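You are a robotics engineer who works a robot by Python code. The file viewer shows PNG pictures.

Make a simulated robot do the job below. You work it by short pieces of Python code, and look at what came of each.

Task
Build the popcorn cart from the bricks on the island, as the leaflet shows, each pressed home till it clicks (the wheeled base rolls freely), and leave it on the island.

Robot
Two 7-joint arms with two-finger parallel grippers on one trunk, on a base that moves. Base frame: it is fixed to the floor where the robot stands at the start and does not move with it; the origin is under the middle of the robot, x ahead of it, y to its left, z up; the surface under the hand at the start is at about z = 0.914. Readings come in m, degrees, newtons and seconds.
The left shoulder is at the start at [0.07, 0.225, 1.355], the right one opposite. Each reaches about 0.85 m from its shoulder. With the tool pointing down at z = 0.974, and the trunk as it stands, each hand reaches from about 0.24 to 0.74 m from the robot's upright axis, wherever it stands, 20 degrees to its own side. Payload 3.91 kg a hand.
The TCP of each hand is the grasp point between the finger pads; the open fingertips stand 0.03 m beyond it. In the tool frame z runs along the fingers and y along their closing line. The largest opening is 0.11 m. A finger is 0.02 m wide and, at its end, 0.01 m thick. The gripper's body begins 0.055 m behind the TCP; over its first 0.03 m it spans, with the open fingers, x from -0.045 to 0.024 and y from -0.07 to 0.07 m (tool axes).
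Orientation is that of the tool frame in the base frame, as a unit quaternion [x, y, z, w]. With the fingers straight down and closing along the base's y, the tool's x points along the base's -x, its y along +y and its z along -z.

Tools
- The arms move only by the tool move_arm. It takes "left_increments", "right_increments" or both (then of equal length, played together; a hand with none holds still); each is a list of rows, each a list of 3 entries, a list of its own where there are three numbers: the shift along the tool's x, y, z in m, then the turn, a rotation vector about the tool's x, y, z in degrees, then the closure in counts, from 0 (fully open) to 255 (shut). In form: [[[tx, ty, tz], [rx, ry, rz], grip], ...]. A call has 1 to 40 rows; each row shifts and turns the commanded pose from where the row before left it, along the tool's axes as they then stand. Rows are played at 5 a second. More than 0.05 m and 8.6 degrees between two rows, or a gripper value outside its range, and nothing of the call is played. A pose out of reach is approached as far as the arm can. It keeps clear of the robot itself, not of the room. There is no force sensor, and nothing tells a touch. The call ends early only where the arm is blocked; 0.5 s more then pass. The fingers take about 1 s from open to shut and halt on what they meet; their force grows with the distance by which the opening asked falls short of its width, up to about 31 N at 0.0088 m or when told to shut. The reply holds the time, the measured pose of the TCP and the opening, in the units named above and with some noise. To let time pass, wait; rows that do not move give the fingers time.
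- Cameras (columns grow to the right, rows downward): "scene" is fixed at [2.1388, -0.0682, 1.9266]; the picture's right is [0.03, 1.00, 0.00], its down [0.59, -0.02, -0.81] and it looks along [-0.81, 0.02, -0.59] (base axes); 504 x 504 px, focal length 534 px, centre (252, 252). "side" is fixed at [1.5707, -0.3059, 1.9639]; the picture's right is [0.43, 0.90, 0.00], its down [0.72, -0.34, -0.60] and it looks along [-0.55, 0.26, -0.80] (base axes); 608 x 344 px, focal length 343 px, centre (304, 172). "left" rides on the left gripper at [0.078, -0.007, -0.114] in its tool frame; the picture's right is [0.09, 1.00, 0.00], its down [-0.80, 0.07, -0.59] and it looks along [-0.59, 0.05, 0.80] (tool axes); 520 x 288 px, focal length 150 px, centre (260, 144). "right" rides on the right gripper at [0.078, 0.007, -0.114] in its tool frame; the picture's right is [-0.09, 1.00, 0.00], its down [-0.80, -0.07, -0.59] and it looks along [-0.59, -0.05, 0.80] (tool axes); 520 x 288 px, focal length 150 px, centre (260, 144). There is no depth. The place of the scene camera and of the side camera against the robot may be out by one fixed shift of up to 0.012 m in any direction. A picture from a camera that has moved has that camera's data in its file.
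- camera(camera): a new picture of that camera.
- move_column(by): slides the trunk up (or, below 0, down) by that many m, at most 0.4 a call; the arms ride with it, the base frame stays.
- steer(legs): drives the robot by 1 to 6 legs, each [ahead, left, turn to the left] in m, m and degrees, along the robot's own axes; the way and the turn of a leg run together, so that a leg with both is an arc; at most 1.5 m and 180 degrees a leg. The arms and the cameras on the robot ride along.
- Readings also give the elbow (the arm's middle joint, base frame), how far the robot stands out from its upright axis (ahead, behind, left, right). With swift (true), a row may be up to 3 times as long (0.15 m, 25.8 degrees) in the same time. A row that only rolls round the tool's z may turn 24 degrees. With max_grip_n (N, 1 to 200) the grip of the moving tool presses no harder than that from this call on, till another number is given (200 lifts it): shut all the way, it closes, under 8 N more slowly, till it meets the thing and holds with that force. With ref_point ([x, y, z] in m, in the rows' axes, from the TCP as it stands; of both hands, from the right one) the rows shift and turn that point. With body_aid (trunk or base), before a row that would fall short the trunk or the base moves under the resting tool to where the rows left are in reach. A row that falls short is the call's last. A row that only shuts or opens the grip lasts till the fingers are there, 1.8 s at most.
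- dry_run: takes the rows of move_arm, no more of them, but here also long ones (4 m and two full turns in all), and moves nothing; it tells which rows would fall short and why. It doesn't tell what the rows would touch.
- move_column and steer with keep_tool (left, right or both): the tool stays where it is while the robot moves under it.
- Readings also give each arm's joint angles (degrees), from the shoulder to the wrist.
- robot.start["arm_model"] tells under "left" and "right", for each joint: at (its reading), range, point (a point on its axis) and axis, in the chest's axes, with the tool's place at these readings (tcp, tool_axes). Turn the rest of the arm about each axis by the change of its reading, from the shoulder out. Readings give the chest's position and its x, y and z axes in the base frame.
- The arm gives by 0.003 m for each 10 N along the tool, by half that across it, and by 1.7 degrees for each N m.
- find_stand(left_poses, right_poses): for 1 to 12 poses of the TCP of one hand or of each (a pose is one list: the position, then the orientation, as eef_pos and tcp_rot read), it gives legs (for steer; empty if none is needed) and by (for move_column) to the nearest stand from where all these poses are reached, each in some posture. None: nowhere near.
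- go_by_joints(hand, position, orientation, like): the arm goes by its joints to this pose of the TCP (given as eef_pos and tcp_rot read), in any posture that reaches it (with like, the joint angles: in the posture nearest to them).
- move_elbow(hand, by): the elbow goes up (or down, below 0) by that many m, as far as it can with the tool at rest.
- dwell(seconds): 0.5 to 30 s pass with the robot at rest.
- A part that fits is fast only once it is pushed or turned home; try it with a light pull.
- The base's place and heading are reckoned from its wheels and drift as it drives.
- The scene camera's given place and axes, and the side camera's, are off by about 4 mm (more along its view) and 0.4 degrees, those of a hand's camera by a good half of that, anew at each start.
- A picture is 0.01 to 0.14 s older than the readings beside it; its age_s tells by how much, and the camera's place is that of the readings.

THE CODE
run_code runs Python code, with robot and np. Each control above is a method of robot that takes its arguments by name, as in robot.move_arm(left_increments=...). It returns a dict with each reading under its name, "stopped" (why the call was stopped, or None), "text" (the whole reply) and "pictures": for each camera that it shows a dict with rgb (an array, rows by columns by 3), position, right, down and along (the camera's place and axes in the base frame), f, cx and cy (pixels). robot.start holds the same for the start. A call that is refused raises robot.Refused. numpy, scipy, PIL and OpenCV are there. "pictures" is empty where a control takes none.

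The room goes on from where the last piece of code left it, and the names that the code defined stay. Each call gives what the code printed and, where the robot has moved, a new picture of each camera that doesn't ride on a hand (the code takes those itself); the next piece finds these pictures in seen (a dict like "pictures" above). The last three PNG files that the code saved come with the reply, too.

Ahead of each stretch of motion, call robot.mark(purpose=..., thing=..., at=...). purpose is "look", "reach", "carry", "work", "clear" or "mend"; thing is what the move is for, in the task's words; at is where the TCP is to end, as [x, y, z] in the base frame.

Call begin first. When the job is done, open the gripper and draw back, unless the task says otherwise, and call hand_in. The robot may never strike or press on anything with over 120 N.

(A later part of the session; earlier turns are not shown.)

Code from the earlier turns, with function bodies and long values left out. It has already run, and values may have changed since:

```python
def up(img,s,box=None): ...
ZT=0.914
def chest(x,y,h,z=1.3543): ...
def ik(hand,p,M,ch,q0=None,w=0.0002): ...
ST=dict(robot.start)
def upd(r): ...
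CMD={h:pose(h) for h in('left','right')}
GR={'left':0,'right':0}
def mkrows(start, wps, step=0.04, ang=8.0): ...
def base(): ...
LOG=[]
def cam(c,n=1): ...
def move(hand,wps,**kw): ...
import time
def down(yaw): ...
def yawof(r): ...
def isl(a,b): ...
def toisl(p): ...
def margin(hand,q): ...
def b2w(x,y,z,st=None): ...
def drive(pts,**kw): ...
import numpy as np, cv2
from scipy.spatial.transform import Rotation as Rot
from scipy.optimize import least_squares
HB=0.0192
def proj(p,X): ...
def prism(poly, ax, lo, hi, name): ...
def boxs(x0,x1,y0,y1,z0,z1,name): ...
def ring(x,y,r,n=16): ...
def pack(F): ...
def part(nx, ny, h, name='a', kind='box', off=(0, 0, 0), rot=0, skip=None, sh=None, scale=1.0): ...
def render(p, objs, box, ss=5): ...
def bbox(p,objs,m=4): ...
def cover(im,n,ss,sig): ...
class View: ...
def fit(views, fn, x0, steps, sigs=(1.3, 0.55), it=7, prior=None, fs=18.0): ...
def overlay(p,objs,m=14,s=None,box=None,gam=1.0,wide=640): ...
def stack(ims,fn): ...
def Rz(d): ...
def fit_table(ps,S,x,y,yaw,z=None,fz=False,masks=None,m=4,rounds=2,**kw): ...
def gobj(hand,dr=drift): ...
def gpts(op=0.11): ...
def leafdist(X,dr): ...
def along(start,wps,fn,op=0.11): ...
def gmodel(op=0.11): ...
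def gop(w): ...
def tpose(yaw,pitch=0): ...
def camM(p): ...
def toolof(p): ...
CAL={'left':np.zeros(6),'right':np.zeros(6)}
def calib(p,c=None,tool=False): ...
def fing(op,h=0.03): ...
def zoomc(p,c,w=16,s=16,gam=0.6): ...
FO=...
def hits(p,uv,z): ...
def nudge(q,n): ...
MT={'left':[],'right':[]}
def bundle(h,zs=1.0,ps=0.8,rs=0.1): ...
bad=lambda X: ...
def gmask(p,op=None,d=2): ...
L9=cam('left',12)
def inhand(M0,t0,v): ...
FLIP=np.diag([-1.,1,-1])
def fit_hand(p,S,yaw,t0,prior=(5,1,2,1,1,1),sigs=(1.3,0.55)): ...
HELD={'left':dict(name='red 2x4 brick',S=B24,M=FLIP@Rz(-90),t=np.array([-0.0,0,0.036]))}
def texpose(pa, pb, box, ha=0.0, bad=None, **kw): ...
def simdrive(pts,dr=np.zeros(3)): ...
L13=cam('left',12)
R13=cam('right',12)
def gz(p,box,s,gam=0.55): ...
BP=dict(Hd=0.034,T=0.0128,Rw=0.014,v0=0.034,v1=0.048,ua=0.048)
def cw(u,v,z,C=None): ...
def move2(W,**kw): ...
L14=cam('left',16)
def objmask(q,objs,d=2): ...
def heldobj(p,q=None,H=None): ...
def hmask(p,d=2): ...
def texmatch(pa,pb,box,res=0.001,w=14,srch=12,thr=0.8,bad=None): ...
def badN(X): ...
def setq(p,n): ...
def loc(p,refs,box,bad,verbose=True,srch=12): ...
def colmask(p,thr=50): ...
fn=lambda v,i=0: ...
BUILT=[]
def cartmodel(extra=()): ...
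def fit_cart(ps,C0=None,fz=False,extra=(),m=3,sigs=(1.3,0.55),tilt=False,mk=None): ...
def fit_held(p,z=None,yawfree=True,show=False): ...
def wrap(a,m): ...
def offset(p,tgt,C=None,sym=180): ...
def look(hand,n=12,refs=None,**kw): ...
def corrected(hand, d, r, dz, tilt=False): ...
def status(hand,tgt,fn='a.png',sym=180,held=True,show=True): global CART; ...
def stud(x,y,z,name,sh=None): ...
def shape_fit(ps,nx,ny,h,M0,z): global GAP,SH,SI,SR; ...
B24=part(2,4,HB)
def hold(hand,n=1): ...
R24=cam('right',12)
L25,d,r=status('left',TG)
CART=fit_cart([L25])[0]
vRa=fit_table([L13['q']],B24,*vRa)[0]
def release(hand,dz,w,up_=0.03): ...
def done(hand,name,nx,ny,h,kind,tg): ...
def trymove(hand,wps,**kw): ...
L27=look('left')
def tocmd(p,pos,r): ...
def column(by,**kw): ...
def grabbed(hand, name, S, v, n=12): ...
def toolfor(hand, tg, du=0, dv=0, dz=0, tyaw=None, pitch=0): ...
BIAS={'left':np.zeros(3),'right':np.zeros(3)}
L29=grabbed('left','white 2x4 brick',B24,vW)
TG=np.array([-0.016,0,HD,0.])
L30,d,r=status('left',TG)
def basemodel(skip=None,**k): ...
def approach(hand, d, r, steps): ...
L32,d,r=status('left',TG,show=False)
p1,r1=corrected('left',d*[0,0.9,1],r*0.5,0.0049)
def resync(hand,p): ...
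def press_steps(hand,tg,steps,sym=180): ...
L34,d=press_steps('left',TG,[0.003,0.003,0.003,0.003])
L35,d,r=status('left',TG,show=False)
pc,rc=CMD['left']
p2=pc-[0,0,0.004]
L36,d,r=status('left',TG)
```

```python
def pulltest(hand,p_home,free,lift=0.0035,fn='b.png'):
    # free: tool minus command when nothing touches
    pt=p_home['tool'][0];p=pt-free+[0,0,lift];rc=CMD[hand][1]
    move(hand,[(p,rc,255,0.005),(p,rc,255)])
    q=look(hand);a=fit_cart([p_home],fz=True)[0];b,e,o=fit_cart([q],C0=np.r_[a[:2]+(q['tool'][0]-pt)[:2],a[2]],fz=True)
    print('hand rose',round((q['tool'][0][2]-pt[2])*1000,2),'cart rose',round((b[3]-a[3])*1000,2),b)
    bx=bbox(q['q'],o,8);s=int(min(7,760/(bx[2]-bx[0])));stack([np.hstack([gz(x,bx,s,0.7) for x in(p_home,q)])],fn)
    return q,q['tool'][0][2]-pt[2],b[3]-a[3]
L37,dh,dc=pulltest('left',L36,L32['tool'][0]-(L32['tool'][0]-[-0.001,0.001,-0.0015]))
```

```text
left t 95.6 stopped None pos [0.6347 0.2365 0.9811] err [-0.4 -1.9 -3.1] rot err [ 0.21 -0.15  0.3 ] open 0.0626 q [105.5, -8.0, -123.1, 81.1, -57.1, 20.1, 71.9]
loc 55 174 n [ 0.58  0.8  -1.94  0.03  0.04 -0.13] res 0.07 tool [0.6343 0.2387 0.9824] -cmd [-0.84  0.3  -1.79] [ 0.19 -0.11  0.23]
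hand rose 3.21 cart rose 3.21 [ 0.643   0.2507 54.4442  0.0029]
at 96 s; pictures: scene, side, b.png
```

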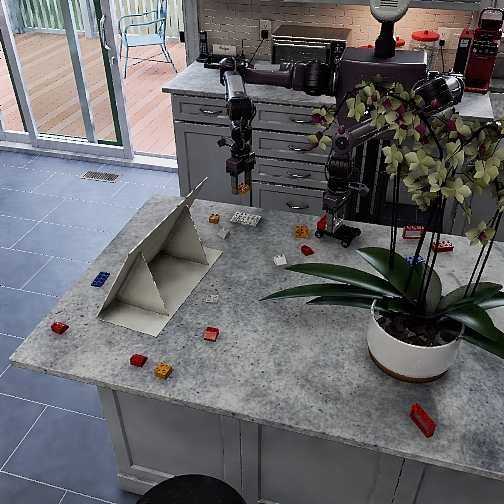

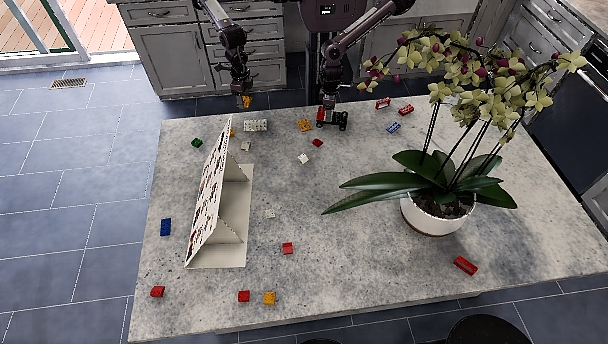

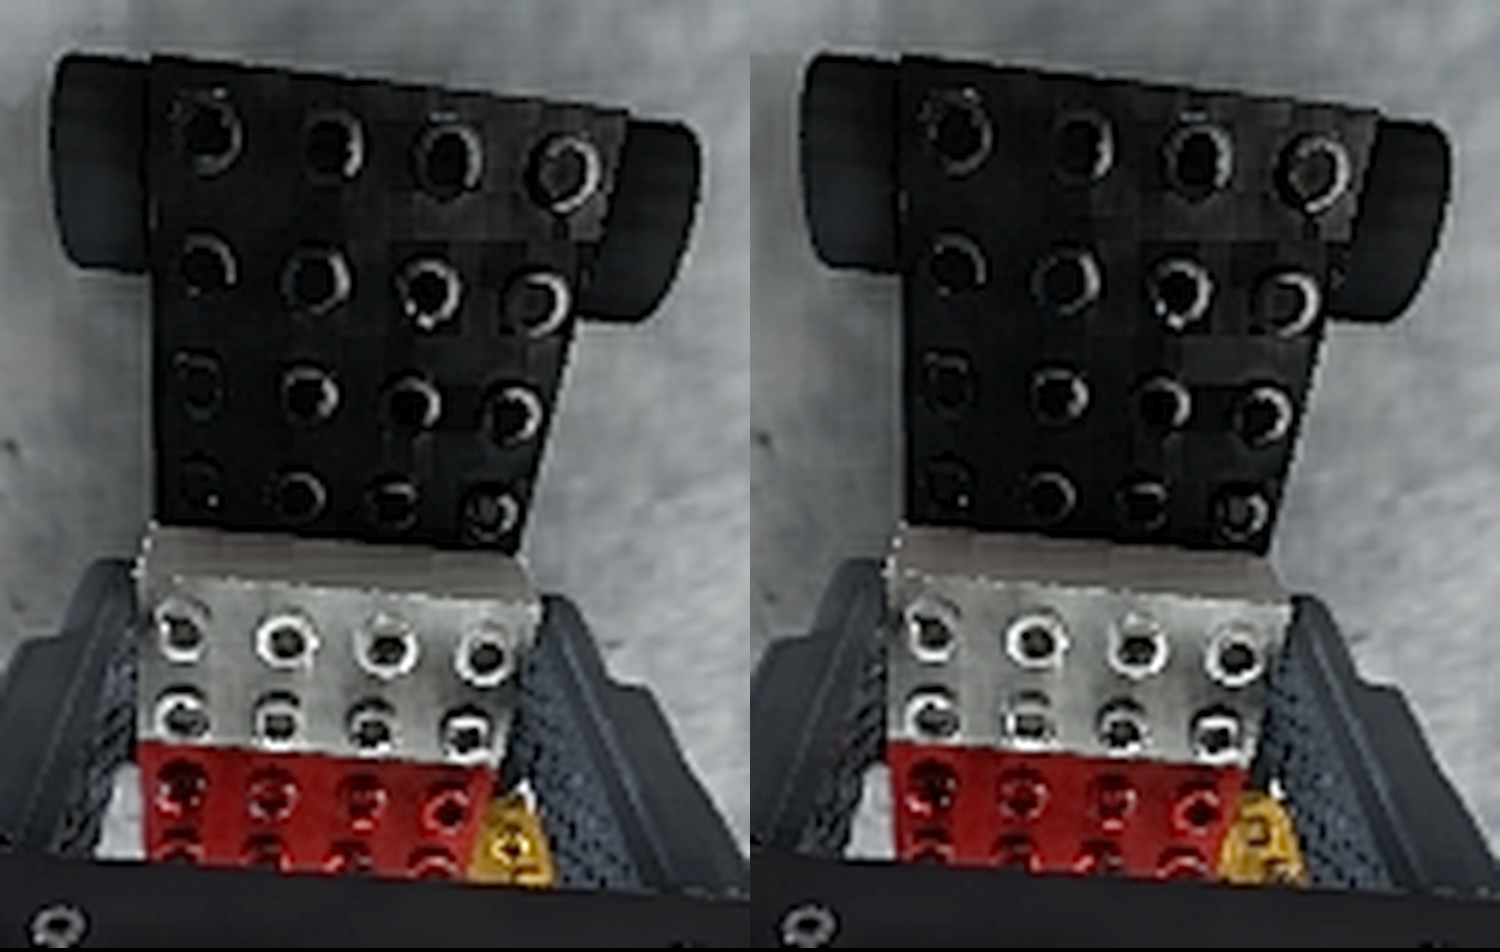

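```python
def fit_levels(ps,extra,groups,C0,fz=False,m=3):
    # groups: lists of part indices with a common height error each
    L0=BUILT+list(extra);Sb=cartmodel(extra);nb=len([s for s in Sb if s['lab'][0][0] in 'kw'])
    def idx(s):
        l=s['lab'][0]
        if l[0]!='p': return -1
        k=1
        while l[k].isdigit(): k+=1
        return int(l[1:k])
    I_=[idx(s) for s in Sb]
    def fn(v,i=0):
        S=[]
        for s,k in zip(Sb,I_):
            gi=[j for j,g in enumerate(groups) if k in g]
            if gi: s=dict(s);s['V']=s['V']+[0,0,v[3+gi[0]]];s['P0']=s['P0']+[0,0,v[3+gi[0]]]
            S.append(s)
        return [(S,Rz(v[2]),np.array([v[0],v[1],ZT]))]
    v=np.r_[C0[:3],np.zeros(len(groups))]
    vs=[View(p['q'],fn(v),m=m,mask=gmask(p,d=1)|(p['xm'] if p.get('usexm') else False)) for p in ps]
    v,e=fit(vs,fn,v,[3e-4,3e-4,.4]+[5e-4]*len(groups),sigs=(0.8,0.55));print('levels',v[:3],(v[3:]*1000).round(2),round(e,1));return v
ex_=[('white 2x4',2,4,HB,'box',tuple(TG[:3]),0)]
for p in(L34,L36):
    fit_levels([p],ex_,[[0],[1]],CART);fit_levels([p],ex_,[[0],[1],[-1]],CART)
fit_levels([L25],[],[[0]],[0.6485,0.2579,54]);fit_levels([L25],[],[[0],[-1]],[0.6485,0.2579,54])
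```

```text
levels [ 0.6425  0.2508 54.4014] [-0.53 -0.65] 12.3
levels [ 0.6425  0.2507 54.3709] [-0.56 -0.68 -0.27] 12.3
levels [ 0.6428  0.2512 54.4305] [-0.47 -0.63] 12.3
levels [ 0.6428  0.2512 54.4196] [-0.48 -0.66 -0.17] 12.3
levels [ 0.6485  0.2575 54.2062] [-0.23] 13.7
levels [ 0.6482  0.2575 54.1734] [0.25 0.6 ] 13.6
at 96 s; pictures: none, as the robot has not moved
```

```python
robot.mark(purpose='clear',thing='white 2x4 brick',at=(CMD['left'][0]+[0,0,0.026]).tolist())
CART=fit_cart([L36])[0];WHITE=dict(HELD['left'])
move('left',release('left',0.0035,0.082,0.035));done('left','white 2x4',2,4,HB,'box',TG)
L38=look('left');CART=fit_cart([L38])[0];print(CART)
g=np.array([vRa[0],vRa[1],ZT+0.034]);rg=down(vRa[2])
for yw in(vRa[2],vRa[2]-180):
    wps=[(np.array([0.69,0.42,1.03]),down((yw+CART[2]-180)/2),gop(0.086),0.045),(g+[0,0,0.04],down(yw),gop(0.086),0.04),(g,down(yw),gop(0.086))]
    print(yw,robot.dry_run(left_increments=mkrows(CMD['left'],wps))['text'],ik('left',g,down(yw).as_matrix(),chest(*base(),ST['chest position'][2]),ST['left_joint angles'])[0].round())
```

```text
left t 97.6 stopped None pos [0.6332 0.2371 1.0151] err [-1.9 -1.3 -0.6] rot err [ 0.21 -0.15  0.3 ] open 0.0817 q [108.9, -6.6, -120.3, 83.0, -59.8, 22.2, 71.9]
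loc 56 203 n [ 0.98  2.24 -1.56  0.02  0.01 -0.05] res 0.07 tool [0.6333 0.2389 1.0145] -cmd [-1.83  0.46 -1.19] [ 0.19 -0.12  0.26]
[ 0.6427  0.2515 54.3781]
7.990147048436143 every row is in reach [  96.   55. -119.  105.  -67.   -2.  163.]
-172.00985295156386 every row is in reach [ 106.   51. -132.  106.  -59.    2.  -14.]
at 98 s; pictures: scene, side
```

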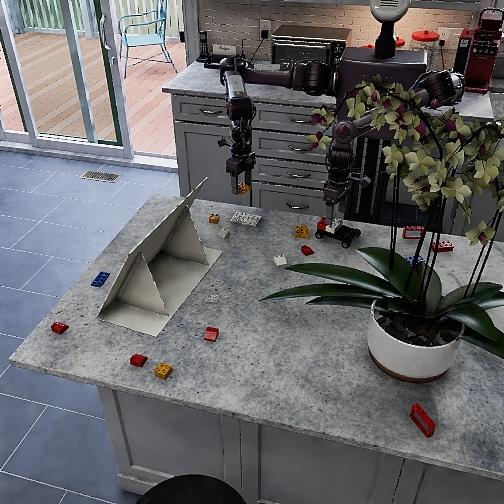

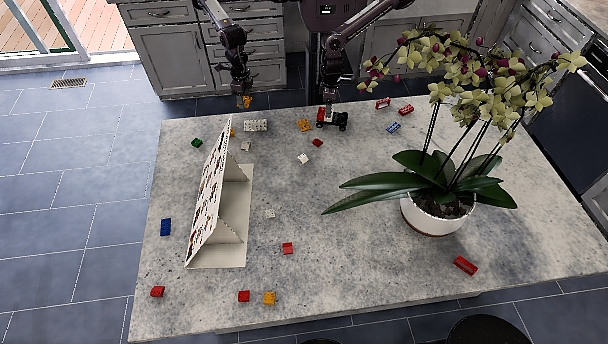

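```python
rg=down(vRa[2]-180)
robot.mark(purpose='reach',thing='red 2x4 brick',at=g.tolist())
trymove('left',[(np.array([0.70,0.45,1.03]),down(-155),gop(0.086),0.045),(g+[0,-0.01,0.06],rg,gop(0.086),0.04),(g+[0,0,0.03],rg,gop(0.086),0.016),(g+[0,0,0.03],rg,gop(0.086))])
NB=(0.4,1.0,-0.25,0.85)
L39=look('left');up(L39['rgb'],2.5).save('a.png')
v,e,o=fit_table([L39['q']],B24,*vRa,masks=[gmask(L39)]);print(v,e);stack([overlay(L39['q'],o)],'b.png');vRa=v
```

```text
left t 100.6 stopped None pos [0.7224 0.576  0.9781] err [-0.3 -0.1  0.1] rot err [0.   0.   0.03] open 0.0858 q [106.8, 54.1, -126.0, 107.9, -66.0, 2.5, -13.8]
loc 57 203 n [-0.12  0.52  0.31  0.04 -0.05 -0.11] res 0.13 tool [0.7204 0.5765 0.9787] -cmd [-2.37  0.38  0.72] [ 0.18 -0.01 -0.02]
[0.7229 0.5767 8.0505] 11.456896903277142
at 101 s; pictures: scene, side, a.png, b.png
```

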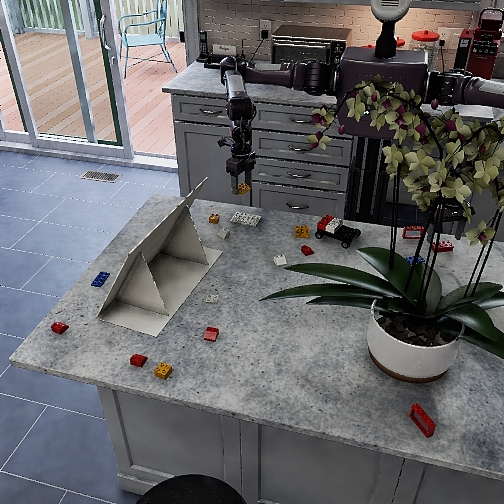

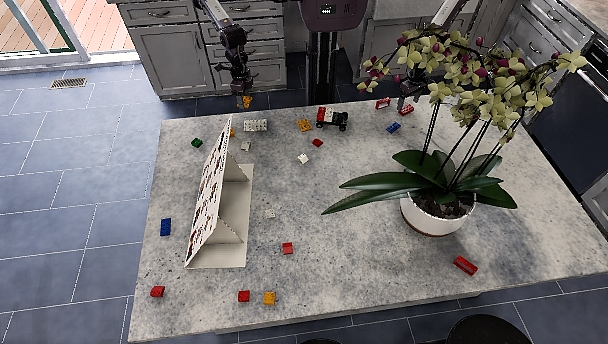

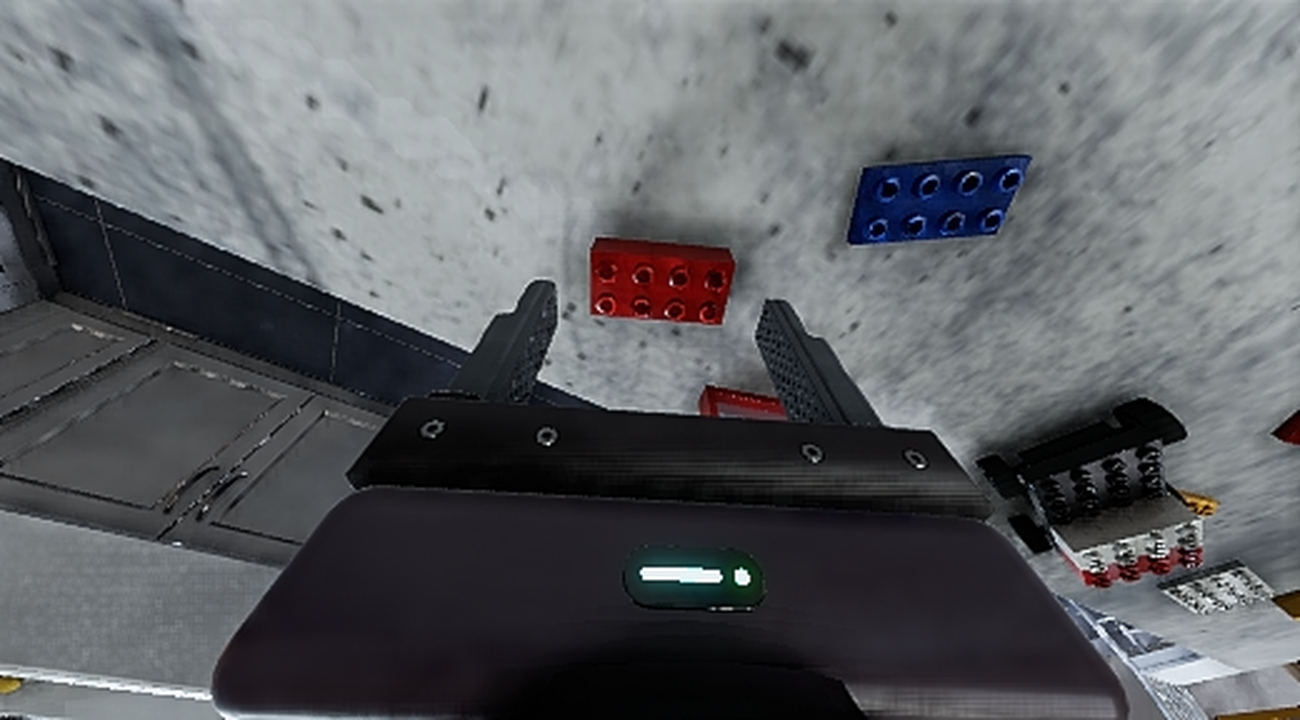

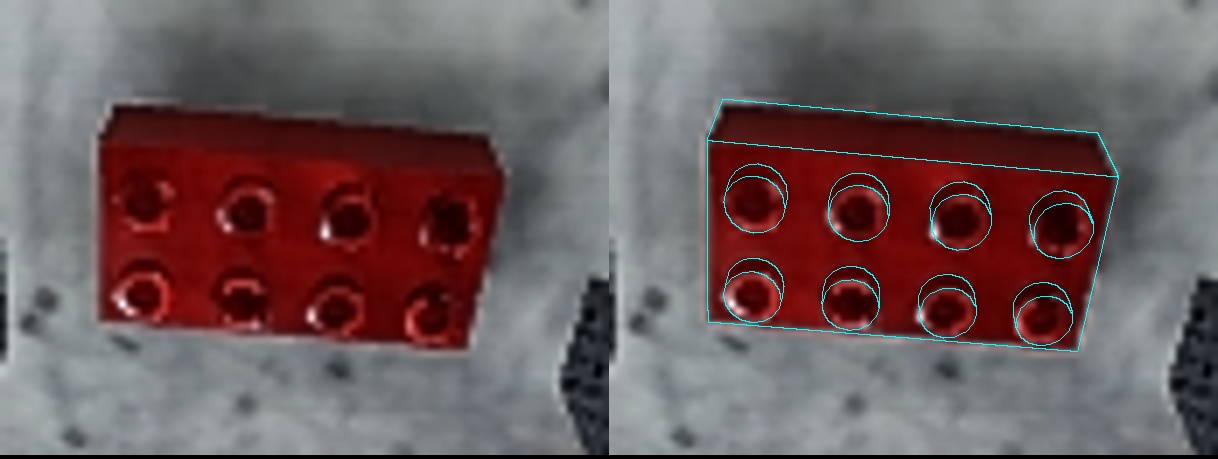

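```python
pg,rg=tocmd(L39,[vRa[0],vRa[1],ZT+0.034],down(vRa[2]-180))
move('left',[(pg+[0,0,0.010],rg,gop(0.08),0.011),(pg,rg,gop(0.074),0.005),(pg,rg,255)])
L40=cam('left',12)
PM={}
def gbundle(pics,box,bad,freecal=True,extra=True,minm=8):
    ids=[p['id'] for p in pics];pairs=[]
    for i,a in enumerate(pics):
        for b in pics[i+1:]:
            k=(a['id'],b['id'])
            if k not in PM: PM[k]=texmatch(a,b,box,bad=bad,thr=0.75)
            if len(PM[k])>=minm: pairs.append((a['id'],b['id'],PM[k]))
    if extra:
        for h in MT:
            for a,b,m in MT[h]:
                if a<25 and b<25: pairs.append((a,b,m));ids+=[i for i in(a,b) if i not in ids]
    p0={h:[p for p in LOG if p['cam']==h][0] for h in CAL}
    def f(x,split=False):
        C={'left':x[:6],'right':x[6:12]};dl={'left':x[12]/1000,'right':x[13]/1000};z=ZT+x[14]/1000;N=x[15:].reshape(-1,6)
        Q={i:nudge(calib(LOG[i],C[LOG[i]['cam']]),N[k]) for k,i in enumerate(ids)};rf=[]
        for h in C:
            q=calib(p0[h],C[h],True)
            for op,uv in FO[h]:
                o=op/2+dl[h];rf.append((proj(q,[[.01,-o,.03],[-.01,-o,.03],[.01,o,.03],[-.01,o,.03]])-uv).ravel()/0.35)
        rt=[(hits(Q[a],m[:,:2],z)-hits(Q[b],m[:,2:],z))[:,:2].ravel()/0.0003 for a,b,m in pairs]
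        if split: return [(a,b,len(m),round(float(np.median(np.abs(r)))*0.3,2)) for (a,b,m),r in zip(pairs,rt)],N
        rt=[r/(1+(r/1.5)**2)**0.25 for r in rt]
        rp=[x[:6]/[3,3,4,.3,.3,.3],x[6:12]/[3,3,4,.3,.3,.3],(x[12:14]-0.4)/0.3,[x[14]/0.5],(N/[1.2,1.2,.9,.12,.12,.12]).ravel()]
        if not freecal: rp.append((x[:12]-np.r_[CAL['left'],CAL['right']])/0.002)
        return np.concatenate(rf+rt+rp)
    x0=np.r_[CAL['left'],CAL['right'],.5,.4,0,np.concatenate([LOG[i].get('n',np.zeros(6)) for i in ids])]
    s=least_squares(f,x0,max_nfev=15);st,N=f(s.x,True);x=s.x
    print('left',x[:6].round(2),'right',x[6:12].round(2),x[12:15].round(2));print(st)
    if freecal: CAL['left'],CAL['right']=x[:6].copy(),x[6:12].copy()
    for k,i in enumerate(ids):
        setq(LOG[i],N[k]-[0,0,x[14],0,0,0])
    print({i:LOG[i]['n'].round(1).tolist() for i in ids})
t0=time.time()
R24['xm']=hmask(R24,4);R13['xm']=hmask(R13,4)
KEY=[L13,L14,L25,L27,L29,L30,L36,L38,L39,L40,R13,R24]
gbundle(KEY,NB,badN);print(time.time()-t0)
print('in-hand z: red',L9['tool'][0][2]-ZT,'white',L29['tool'][0][2]-ZT,'now',L40['tool'][0][2]-ZT,'deck',L25['tool'][0][2]-L9['tool'][0][2],L36['tool'][0][2]-L29['tool'][0][2])
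```

```text
left t 103.5 stopped None pos [0.7243 0.576  0.9481] err [-0.9 -0.3  0.8] rot err [ 0.24 -0.21  0.08] open 0.063 q [102.4, 52.6, -126.7, 104.9, -62.4, 0.3, -15.0]
left [-1.35 -3.67  3.52  0.18  0.22 -0.08] right [ 2.19 -0.66 -1.41 -0.04  0.14  0.18] [ 0.46  0.72 -0.13]
[(25, 29, 111, 0.15), (25, 43, 103, 0.16), (25, 48, 13, 0.08), (25, 54, 11, 0.15), (25, 56, 10, 0.04), (25, 57, 67, 0.12), (25, 58, 53, 0.13), (25, 26, 86, 0.16), (29, 43, 292, 0.06), (29, 45, 100, 0.08), (29, 47, 97, 0.09), (29, 57, 69, 0.07), (29, 58, 54, 0.15), (29, 26, 36, 0.04), (29, 42, 12, 0.24), (43, 45, 79, 0.08), (43, 47, 76, 0.08), (43, 57, 61, 0.06), (43, 58, 48, 0.12), (43, 26, 32, 0.05), (45, 47, 287, 0.05), (45, 48, 185, 0.08), (45, 54, 155, 0.08), (45, 56, 185, 0.07), (45, 57, 61, 0.08), (45, 58, 32, 0.11), (45, 26, 159, 0.08), (45, 42, 13, 0.16), (47, 48, 139, 0.07), (47, 54, 112, 0.07), (47, 56, 136, 0.05), (47, 57, 50, 0.07), (47, 58, 26, 0.15), (47, 26, 113, 0.07), (48, 54, 239, 0.07), (48, 56, 308, 0.06), (48, 26, 189, 0.08), (48, 42, 18, 0.07), (54, 56, 243, 0.07), (54, 26, 149, 0.08), (54, 42, 19, 0.1), (56, 26, 186, 0.08), (56, 42, 17, 0.13), (57, 58, 131, 0.13), (26, 42, 13, 0.14), (8, 12, 47, 0.09), (8, 15, 38, 0.05), (12, 15, 28, 0.08), (15, 18, 91, 0.05), (19, 18, 93, 0.04), (16, 20, 95, 0.13), (20, 21, 197, 0.09), (16, 21, 43, 0.17)]
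{25: [-0.5, -1.1, -1.0, -0.1, 0.0, 0.1], 29: [-0.1, -1.2, 0.6, -0.1, -0.0, -0.0], 43: [1.1, 0.0, 1.2, -0.0, -0.0, -0.1], 45: [-0.8, -0.4, -0.5, 0.0, -0.0, -0.1], 47: [0.1, -0.3, -0.4, -0.0, -0.0, 0.0], 48: [0.2, 1.1, -0.8, -0.1, -0.0, -0.0], 54: [0.5, 0.2, 0.8, -0.0, -0.0, -0.1], 56: [1.1, 1.2, -0.6, -0.0, 0.1, 0.0], 57: [-0.6, -1.5, 0.1, -0.0, -0.1, 0.1], 58: [-2.1, -2.1, 0.2, -0.2, -0.2, 0.1], 26: [0.1, 0.9, 0.7, 0.0, -0.1, -0.0], 42: [0.9, 3.2, 0.8, -0.0, 0.1, 0.1], 8: [-0.3, -0.2, -0.3, 0.0, 0.1, 0.0], 12: [-0.7, -0.1, 0.3, 0.0, -0.0, 0.1], 15: [0.2, 0.4, -0.3, -0.0, -0.1, -0.2], 18: [0.3, 0.4, 0.7, -0.1, -0.0, 0.0], 19: [0.4, -0.5, 0.4, 0.0, -0.0, 0.0], 16: [-0.3, 0.6, -0.4, 0.0, -0.0, -0.1], 20: [0.4, -0.2, -0.1, -0.1, -0.1, 0.0], 21: [-0.0, -0.4, 1.6, 0.0, 0.1, 0.0]}
28.567132472991943
in-hand z: red 0.036522136944465156 white 0.0342293807867482 now 0.03443686148954339 deck 0.030926574572943122 0.031811478977514906
at 104 s; pictures: scene, side
```

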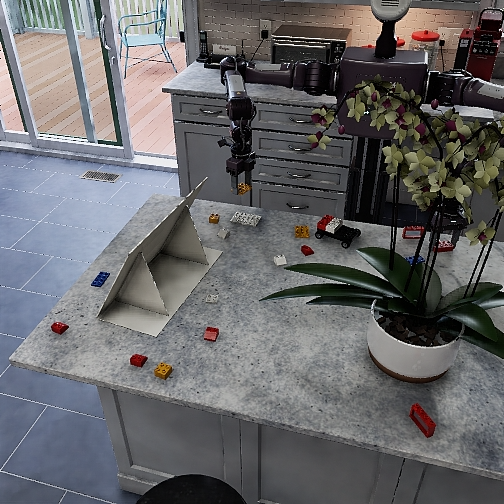

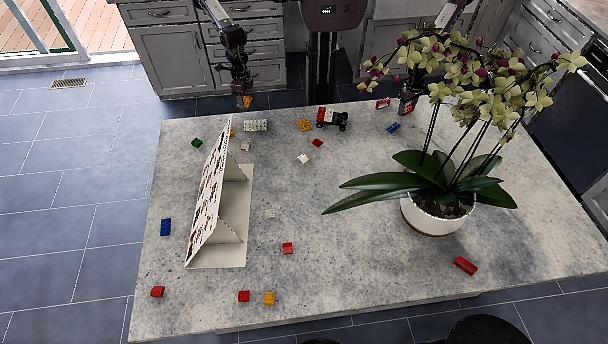

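```python
HD=0.0317;BP['Hd']=HD
BUILT=[(n,nx,ny,h,k,(o[0],o[1],HD),r) for n,nx,ny,h,k,o,r in BUILT]
REF=[L14,L27,L38,L39,R13]
# bias check on the seated white brick
HELD['left']=dict(WHITE);HELD['left']['t']=np.array([-0.0005,0,L29['tool'][0][2]-ZT]);w_=BUILT.pop()
M,t=fit_held(L29);M,t2=fit_held(L36);HELD['left']['t']=(t+t2)/2
C=fit_cart([L36],C0=[0.6428,0.2505,54.4])[0];print(C);offset(L36,np.array([-0.016,0,HD,0]),C);BUILT.append(w_)
HELD['left']=None
CART=fit_cart([L38],C0=C)[0];print(CART)
vRa=fit_table([L39['q']],B24,*vRa,masks=[gmask(L39)])[0]
def grabbed(hand,name,S,v,n=12,p=None):
    p=look(hand,n) if p is None else p;pt,Mt=p['tool'];ty=yawof(Rot.from_matrix(Mt));rel=round((v[2]-ty)/90)*90
    t=Mt.T@(np.r_[v[:2],ZT]-pt);t[1]=0
    HELD[hand]=dict(name=name,S=S,M=FLIP@Rz(rel),t=t,pick=p);M,t=fit_held(p);HELD[hand]['t']=t
    print('opening',ST[hand+'_opening'],'rel yaw',rel);return p
grabbed('left','red 2x4 brick',B24,vRa,p=L40)
TG=np.array([0.016,0,HD,0.]);BIAS['left']=np.array([-0.0015,0,-0.0005])
ph,rh=toolfor('left',TG,du=0.007,dz=0.029,tyaw=-180);pg,rg=CMD['left']
robot.mark(purpose='carry',thing='red 2x4 brick',at=toolfor('left',TG,tyaw=-180)[0].tolist())
trymove('left',[(pg+[0.003,-0.01,0.045],rg,255,0.023),(np.array([0.715,0.48,1.025]),down(-160),255,0.045),(ph+[0.008,0.02,0.01],down(-128),255,0.048),(ph,rh,255),(ph,rh,255)])
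L41,d,r=status('left',TG)
```

```text
held t [-0.91  0.07 34.23] dyaw 0.09 rms 16.9
held t [-0.72  0.12 34.23] dyaw 0.01 rms 18.4
[ 0.6428  0.25   54.4393]
offset uvz mm [0.74 0.03 0.11] rot [-0.2  -0.01  0.08]
[ 0.6429  0.2503 54.2964]
held t [-0.26 -0.13 34.43] dyaw 0.1 rms 11.7
opening 0.063 rel yaw 180
left t 106.5 stopped None pos [0.6579 0.268  1.0069] err [-0.2 -1.1 -2.7] rot err [0.15 0.21 0.47] open 0.063 q [99.6, 2.2, -110.9, 82.1, -70.9, 12.3, 61.7]
loc 59 662 n [ 0.17  0.85 -0.58 -0.04  0.02 -0.08] res 0.07 tool [0.6574 0.2681 1.007 ] -cmd [-0.67 -1.   -2.66] [0.23 0.27 0.4 ]
cart [ 0.6429  0.2501 54.6324] 11.7
held t [-0.5  -0.15 34.43] dyaw 0.51 rms 14.6
offset uvz mm [ 6.83 -1.09 26.84] rot [ 0.35 -0.03  0.06]
at 107 s; pictures: scene, side, a.png
```

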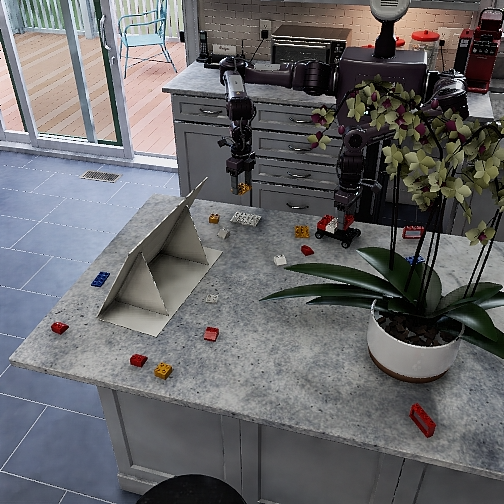

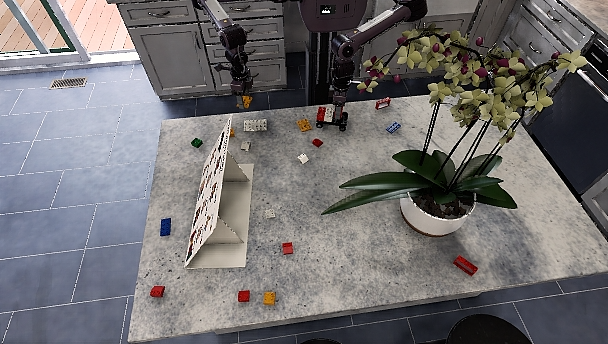

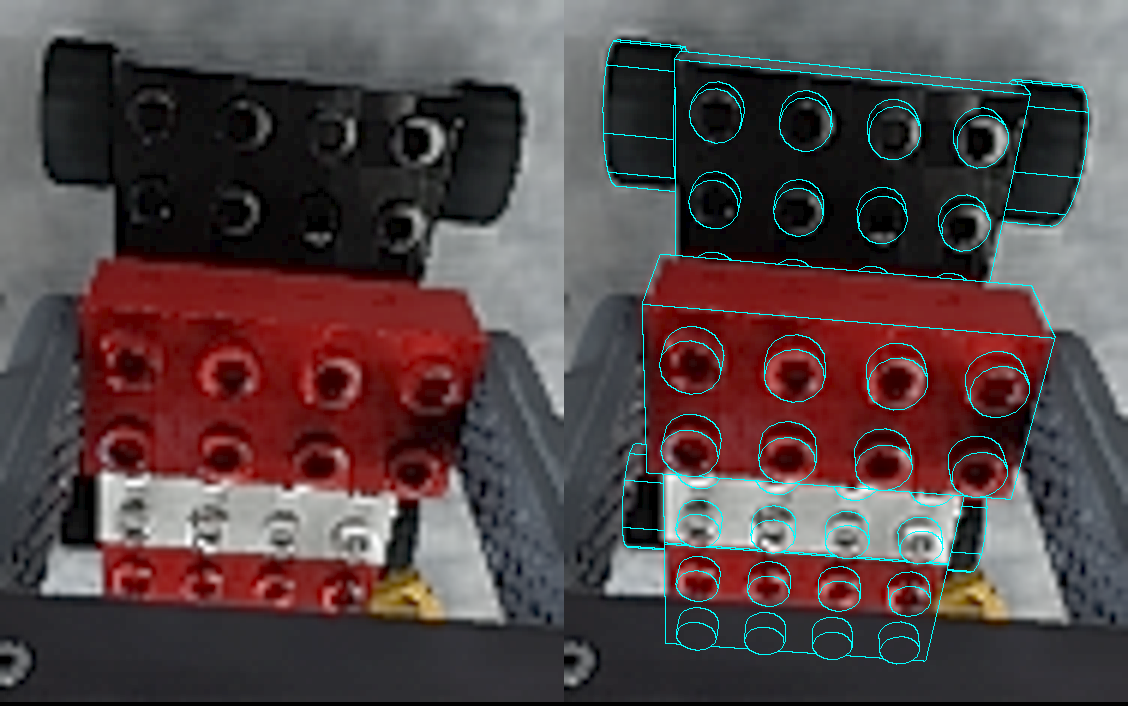

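```python
OPT=dict(g=1.0,cs=0.55,cw=0.8,edge=0.0)
class View:
    def __init__(s,p,objs,m=4,mask=None,ss=5,occ=(),zone=None):
        s.p=p;s.ss=ss;s.occ=list(occ);s.box=b=bbox(p,objs if zone is None else zone,m+1);I=p['rgb'][b[1]:b[3],b[0]:b[2]].astype(np.float32)
        g=OPT['g'];I=150*(I/150)**g/g**0.5
        Y=I@np.array([.299,.587,.114],np.float32);s.I=np.stack([Y,(I[...,0]-Y)*OPT['cw'],(I[...,2]-Y)*OPT['cw']],-1)
        im,nm=render(p,objs if zone is None else zone,b,1);W=cv2.dilate((im>0).astype(np.uint8),cv2.getStructuringElement(cv2.MORPH_ELLIPSE,(2*m+1,2*m+1)))>0
        if mask is not None: W&=~mask[b[1]:b[3],b[0]:b[2]]
        s.W=W;yy,xx=np.mgrid[0:W.shape[0],0:W.shape[1]];s.x=(xx[W]/W.shape[1]-.5);s.y=(yy[W]/W.shape[0]-.5)
    def res(s,objs,sig=0.55,full=False):
        im,nm=render(s.p,objs+s.occ,s.box,s.ss);C0=cover(im,len(nm),s.ss,sig);I=s.I
        if sig>0.8: I=cv2.GaussianBlur(s.I,(0,0),np.sqrt(sig**2-0.3))
        I=I[s.W].astype(np.float64);out=[]
        for C,J in((C0,I[:,:1]),(cv2.GaussianBlur(C0,(0,0),OPT['cs'],borderType=cv2.BORDER_REPLICATE).reshape(C0.shape),I[:,1:])):
            C=C[s.W];bg=C[:,0];A=np.c_[C,bg*s.x,bg*s.y,bg*s.x*s.y,bg*s.x**2,bg*s.y**2].astype(np.float64)
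            mu=J.mean(0);co=np.linalg.solve(A.T@A+0.03*np.eye(A.shape[1]),A.T@(J-mu));out.append((J-mu-A@co).ravel())
        return np.concatenate(out)
import io,contextlib
def quiet(f,*a,**k):
    with contextlib.redirect_stdout(io.StringIO()): return f(*a,**k)
def seated(p,pick,nb,H,tg,C0,zadd=0):
    global BUILT
    sv,B=HELD['left'],BUILT;BUILT=B[:nb];HELD['left']=dict(H);HELD['left']['t']=np.array([0,0,p['tool'][0][2]-ZT-HD+zadd])
    t=np.mean([quiet(fit_held,x)[1] for x in(pick,p)],0);HELD['left']['t']=t
    C=fit_cart([p],C0=C0)[0];d,r=quiet(offset,p,np.array(tg),C);zc=fit_cart([p],C0=C,fz=True)[0][3]
    zh=quiet(fit_hand,p,H['S'],-90 if nb==0 else 0,t,prior=(5,1,3,.05,.05,1))[1][2]-t[2]
    HELD['left']=sv;BUILT=B;return (d[:2]*1000).round(2),round(r[2],2),'size z: cart',round(zc*1000,2),'held',round(-zh*1000,2)
RED=dict(name='r',S=B24,M=FLIP@Rz(-90))
t0=time.time()
for g,cs,cw_ in[(1,0.8,0.8),(1.5,0.8,0.8),(2.2,0.8,0.8),(1.5,0.8,0.3)]:
    OPT.update(g=g,cs=cs,cw=cw_)
    print(g,cs,cw_,'red',seated(L25,L9,0,RED,[-0.048,0,HD,0],[0.6483,0.2565,54.0]),'white',seated(L36,L29,1,WHITE,[-0.016,0,HD,0],[0.6428,0.25,54.4]))
print(time.time()-t0)
```

```text
1 0.8 0.8 red (array([-0.02,  0.12]), np.float64(-0.21), 'size z: cart', np.float64(-0.07), 'held', np.float64(-7.68)) white (array([ 0.74, -0.01]), np.float64(0.12), 'size z: cart', np.float64(-0.84), 'held', np.float64(-1.83))
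1.5 0.8 0.8 red (array([-0.  ,  0.17]), np.float64(-0.21), 'size z: cart', np.float64(0.03), 'held', np.float64(-2.77)) white (array([0.76, 0.12]), np.float64(0.01), 'size z: cart', np.float64(-0.67), 'held', np.float64(-1.0))
2.2 0.8 0.8 red (array([-0.03,  0.2 ]), np.float64(-0.18), 'size z: cart', np.float64(0.09), 'held', np.float64(-2.23)) white (array([0.77, 0.27]), np.float64(-0.1), 'size z: cart', np.float64(-0.55), 'held', np.float64(-0.87))
1.5 0.8 0.3 red (array([-0.09,  1.88]), np.float64(-0.25), 'size z: cart', np.float64(0.15), 'held', np.float64(-16.05)) white (array([0.81, 0.14]), np.float64(-0.01), 'size z: cart', np.float64(-0.46), 'held', np.float64(-0.94))
18.413792848587036
at 107 s; pictures: none, as the robot has not moved
```

```python
OPT.update(g=1.5,cs=0.8,cw=0.8)
M,t=fit_held(L40);HELD['left']['t']=t*[1,0,1]
CART=fit_cart([L41,L38])[0];print(CART);d,r=offset(L41,TG)
approach('left',d,r,[(0.003,0,0.018,0.005),(0.0022,0,0.009,0.0045),(0.0012,0,0.0058,0.002)])
L42,d,r=status('left',TG)
```

```text
held t [-0.24 -0.05 34.43] dyaw 0.06 rms 9.3
[ 0.6429  0.2502 54.4296]
offset uvz mm [ 6.78 -1.2  26.84] rot [ 0.35 -0.03  0.26]
left t 108.8 stopped None pos [0.653  0.2636 0.9874] err [-0.9 -1.7 -1.2] rot err [ 0.26 -0.25  0.12] open 0.063 q [97.5, 1.0, -112.1, 81.1, -69.5, 10.4, 61.6]
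loc 60 640 n [-0.58 -0.06 -0.98 -0.   -0.05 -0.04] res 0.07 tool [0.653  0.2645 0.9876] -cmd [-0.88 -0.75 -1.  ] [ 0.3  -0.13  0.07]
cart [ 0.6429  0.2504 54.3704] 14.6
held t [-0.18 -0.24 34.43] dyaw -0.13 rms 11.0
offset uvz mm [1.33 0.05 7.46] rot [ 0.07 -0.32 -0.26]
at 109 s; pictures: scene, side, a.png
```

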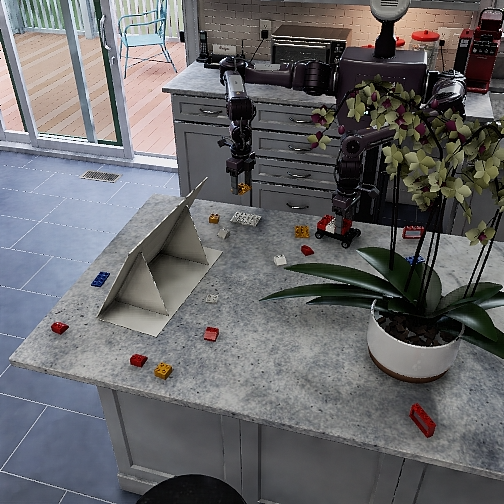

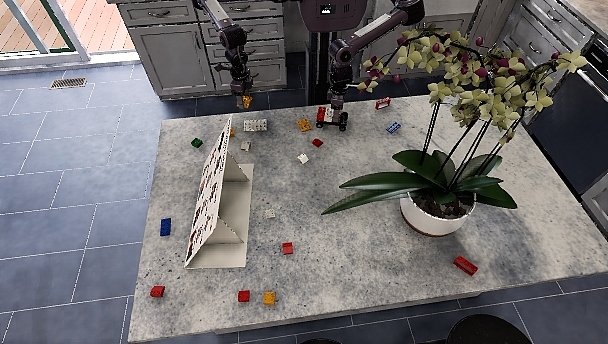

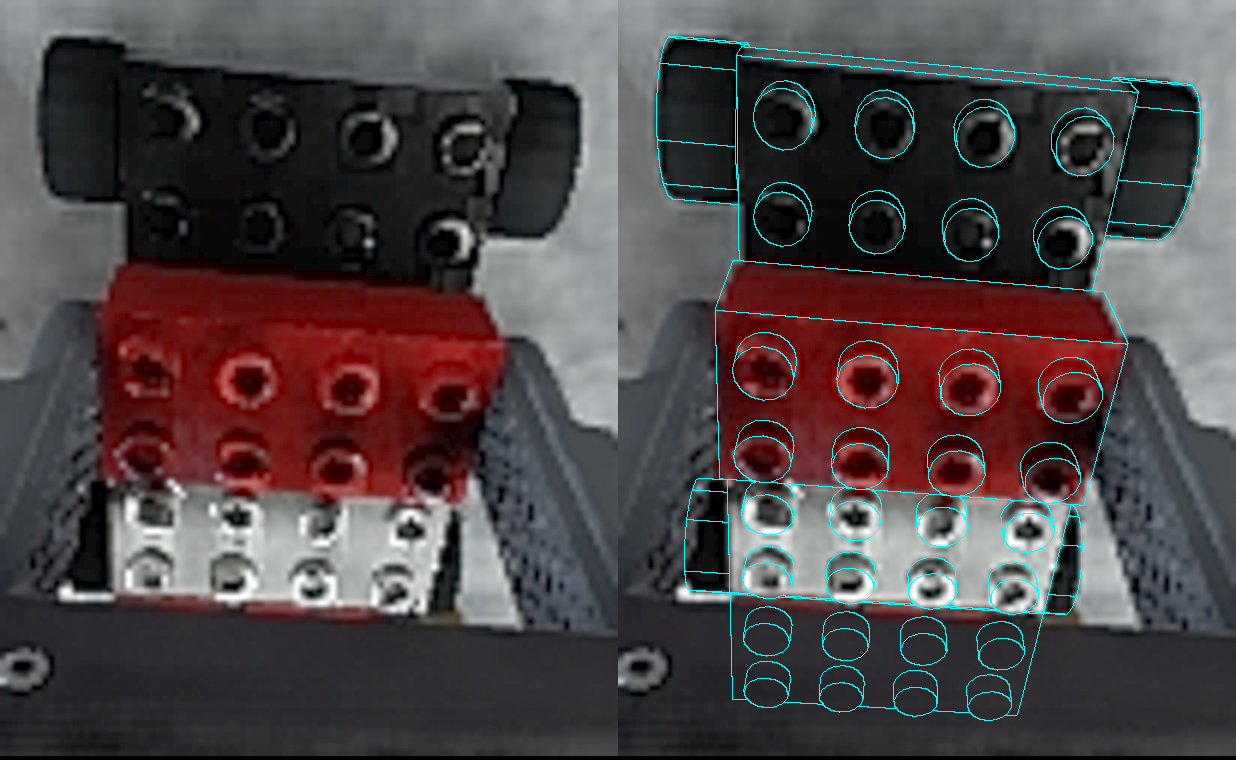

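```python
approach('left',d,r*0.7,[(-0.0003,0,0.0052,0.0014)])
L43,d,r=status('left',TG,show=False)
```

```text
left t 109.5 stopped None pos [0.6524 0.2634 0.9858] err [-0.5 -0.5 -0.5] rot err [ 0.36 -0.2  -0.06] open 0.063 q [97.2, 0.6, -112.1, 80.9, -69.5, 10.2, 61.7]
loc 61 625 n [ 0.03  0.19  1.59 -0.09 -0.03  0.06] res 0.08 tool [0.6514 0.2634 0.9863] -cmd [-1.54 -0.58  0.01] [ 0.32 -0.12 -0.1 ]
cart [ 0.6429  0.2502 54.3817] 14.8
held t [-0.16 -0.17 34.43] dyaw 0.12 rms 10.3
offset uvz mm [-0.33  0.79  6.21] rot [ 0.09 -0.33 -0.26]
at 110 s; pictures: scene, side
```

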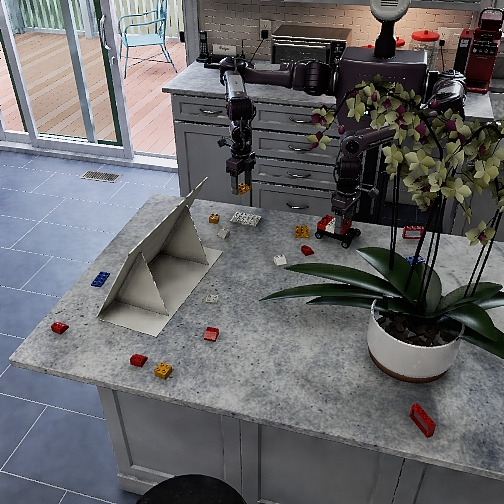

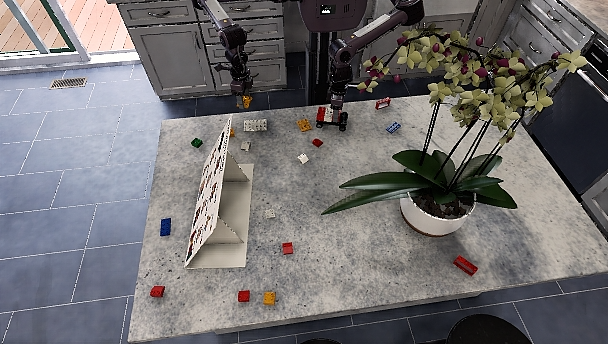

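```python
robot.mark(purpose='work',thing='red 2x4 brick',at=toolfor('left',TG,tyaw=-180)[0].tolist())
free=L43['tool'][0]-CMD['left'][0]
p1,r1=corrected('left',d*[0,1.0,1],r*0.5,0.0049);p2=p1-[0,0,0.003];p3=p1-[0,0,0.0135]
move('left',[(p1,r1,255),(p1,r1,255),(p2,r1,255,0.0015),(p3,r1,255,0.0035),(p3,r1,255)])
L44,d,r=status('left',TG,show=False);print(ST['chest axes'][2])
```

```text
left t 111.2 stopped None pos [0.6516 0.2603 0.9836] err [-2.  -3.2 12.1] rot err [-0.31  0.36  0.42] open 0.063 q [96.4, 0.5, -112.1, 79.3, -69.0, 10.6, 61.1]
loc 62 626 n [-0.46  0.49  1.11 -0.07  0.02 -0.03] res 0.08 tool [0.6516 0.262  0.9842] -cmd [-1.99 -1.47 12.63] [-0.33  0.37  0.41]
cart [ 0.6415  0.2484 54.3148] 12.7
held t [-0.15 -0.3  34.43] dyaw 0.04 rms 9.6
offset uvz mm [ 0.43 -0.19  4.02] rot [0.11 0.48 0.45]
[-0.0004, -0.0015, 1.0]
at 111 s; pictures: scene, side
```

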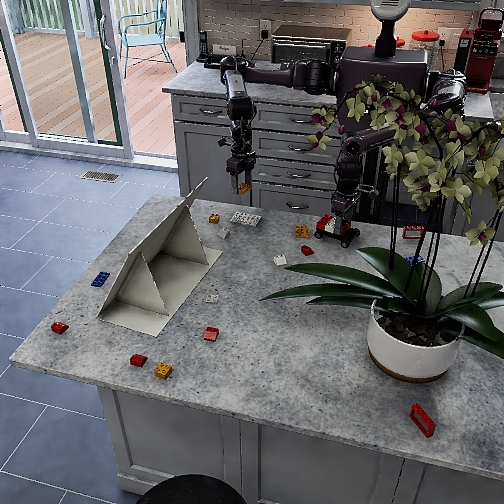

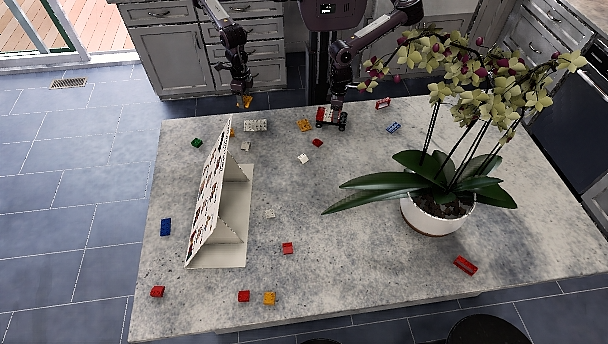

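```python
robot.mark(purpose='mend',thing='red 2x4 brick',at=toolfor('left',TG,tyaw=-180)[0].tolist())
rc=CMD['left'][1]
p1=cw(TG[0]-0.0003,0,TG[2]+0.0053)-L43['tool'][1]@HELD['left']['t']-free
move('left',[(p1,rc,255,0.005),(p1,rc,255)])
L45,d,r=status('left',TG,show=False)
upd(robot.dwell(seconds=0.5));L46,d,r=status('left',TG,show=False)
upd(robot.dwell(seconds=0.5));L47,d,r=status('left',TG,show=False)
```

```text
left t 112.1 stopped None pos [0.6528 0.2615 0.9842] err [ 0.5 -0.2 -1.2] rot err [0.46 0.11 0.16] open 0.063 q [96.8, 0.4, -111.8, 80.1, -69.7, 10.3, 61.6]
loc 63 623 n [-0.35  0.16 -0.09 -0.04 -0.02 -0.08] res 0.07 tool [0.6521 0.2615 0.9843] -cmd [-0.21 -0.18 -1.1 ] [0.26 0.19 0.27]
cart [ 0.6417  0.2482 54.0317] 12.3
held t [-0.16 -0.17 34.43] dyaw -0.09 rms 9.1
offset uvz mm [ 0.68 -0.41  4.18] rot [ 0.31 -0.09  0.59]
loc 64 625 n [ 1.29  1.04 -0.14 -0.04  0.    0.  ] res 0.07 tool [0.6517 0.2617 0.9846] -cmd [-0.53 -0.03 -0.82] [0.21 0.06 0.27]
cart [ 0.6417  0.248  54.0423] 12.6
held t [-0.11 -0.18 34.43] dyaw -0.12 rms 8.9
offset uvz mm [0.82 0.04 4.47] rot [ 0.17 -0.14  0.58]
loc 65 625 n [ 1.45  0.96 -0.2  -0.04  0.01  0.01] res 0.07 tool [0.6517 0.2617 0.9845] -cmd [-0.58 -0.01 -0.88] [0.21 0.06 0.27]
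cart [ 0.6417  0.2481 53.9759] 12.8
held t [-0.1  -0.17 34.43] dyaw -0.13 rms 9.6
offset uvz mm [0.73 0.06 4.41] rot [ 0.17 -0.14  0.65]
at 113 s; pictures: scene, side
```

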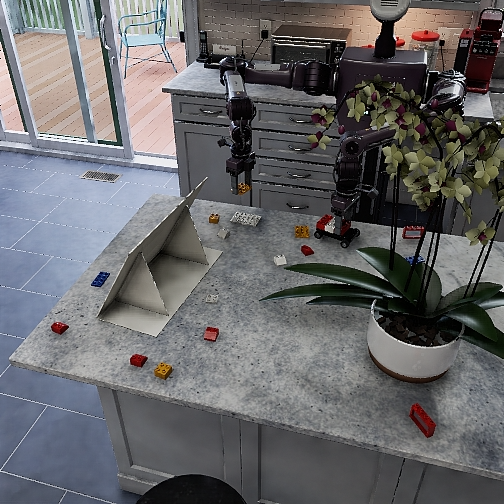

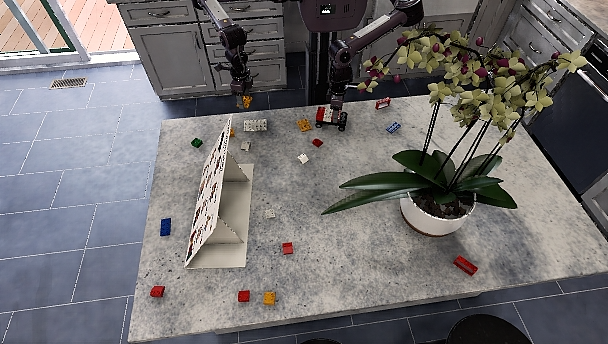

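```python
approach('left',d,r*[0,0,0.9],[(0.0003,0,0.0056,0.002),(-0.0003,0,0.0056,0.002)]);move('left',hold('left',1))
L48,d,r=status('left',TG,show=False)
```

```text
left t 113.9 stopped None pos [0.6519 0.2602 0.9866] err [ 0.2 -0.7 -0. ] rot err [0.36 0.05 0.23] open 0.063 q [97.0, 0.3, -111.8, 80.1, -69.8, 10.4, 61.3]
left t 114.2 stopped None pos [0.6519 0.2602 0.9864] err [ 0.2 -0.7 -0.2] rot err [0.36 0.05 0.23] open 0.063 q [97.0, 0.3, -111.8, 80.1, -69.8, 10.4, 61.3]
loc 66 623 n [-0.01  0.3   0.   -0.04  0.07  0.01] res 0.08 tool [0.6517 0.2609 0.9863] -cmd [-0.02  0.01 -0.28] [0.29 0.09 0.35]
cart [ 0.6417  0.248  54.0067] 13.9
held t [-0.2  -0.18 34.43] dyaw -0.18 rms 10.2
offset uvz mm [ 0.18 -0.33  6.2 ] rot [ 0.24 -0.19  0.11]
at 114 s; pictures: scene, side
```

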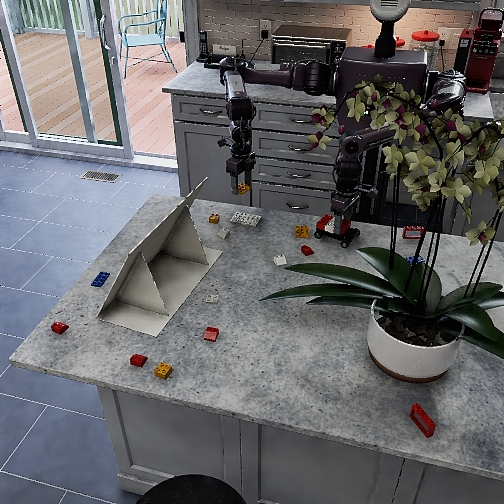

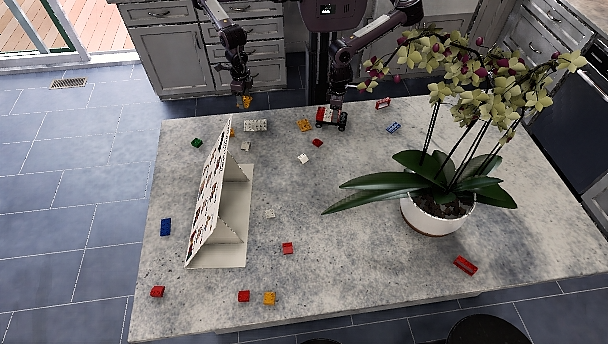

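```python
robot.mark(purpose='work',thing='red 2x4 brick',at=toolfor('left',TG,tyaw=-180)[0].tolist())
p1,r1=corrected('left',d*[1,0.6,1]+[0.0022,0,0],r*0,0.0017)
move('left',[(p1,r1,255,0.0013),(p1,r1,255),(p1,r1,255)])
L49,d,r=status('left',TG,show=False)
```

```text
left t 115.5 stopped None pos [0.6506 0.2594 0.9825] err [0.4 0.4 0.4] rot err [0.36 0.05 0.23] open 0.063 q [96.6, -0.2, -111.9, 79.7, -69.6, 10.3, 61.3]
loc 67 611 n [ 1.44  1.02 -0.07  0.05 -0.03 -0.01] res 0.07 tool [0.6495 0.2589 0.9836] -cmd [-0.66 -0.11  1.45] [0.27 0.1  0.22]
cart [ 0.6401  0.2459 54.0983] 13.2
held t [-0.03 -0.21 34.43] dyaw -0.18 rms 9.4
offset uvz mm [-0.02  0.17  3.43] rot [ 0.24 -0.16 -0.11]
at 116 s; pictures: scene, side
```

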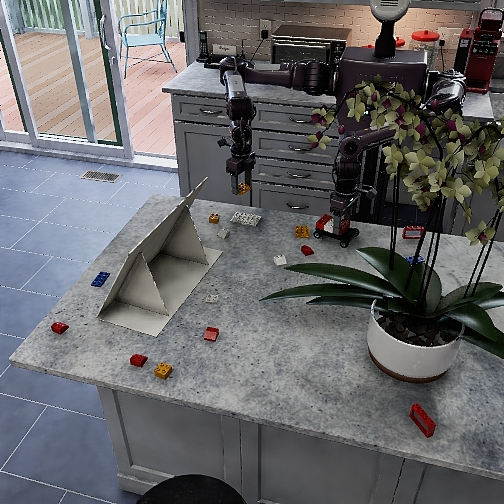

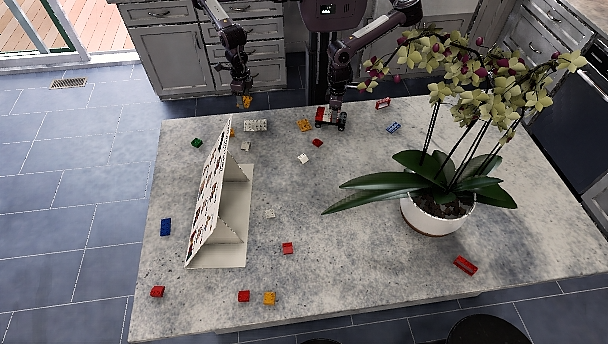

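```python
pc,rc=CMD['left'];p3=pc-[0,0,0.013]
move('left',[(p3,rc,255,0.0033),(p3,rc,255),(p3,rc,255)])
L50,d,r=status('left',TG);print(ST['chest axes'][2])
```

```text
left t 116.8 stopped None pos [0.649  0.2559 0.9793] err [-1.2 -3.1 10.2] rot err [0.2  0.1  0.23] open 0.063 q [95.9, -0.9, -112.2, 78.3, -69.4, 10.3, 60.7]
loc 68 585 n [ 0.23  0.54 -0.6  -0.1   0.06 -0.07] res 0.07 tool [0.6484 0.2573 0.98  ] -cmd [-1.8  -1.73 10.87] [0.2  0.12 0.2 ]
cart [ 0.6389  0.2444 53.9537] 12.1
held t [-0.58 -0.11 34.43] dyaw -0.14 rms 8.5
offset uvz mm [-0.17  0.09 -0.15] rot [ 0.22 -0.09  0.01]
[0.0002, -0.002, 1.0]
at 117 s; pictures: scene, side, a.png
```

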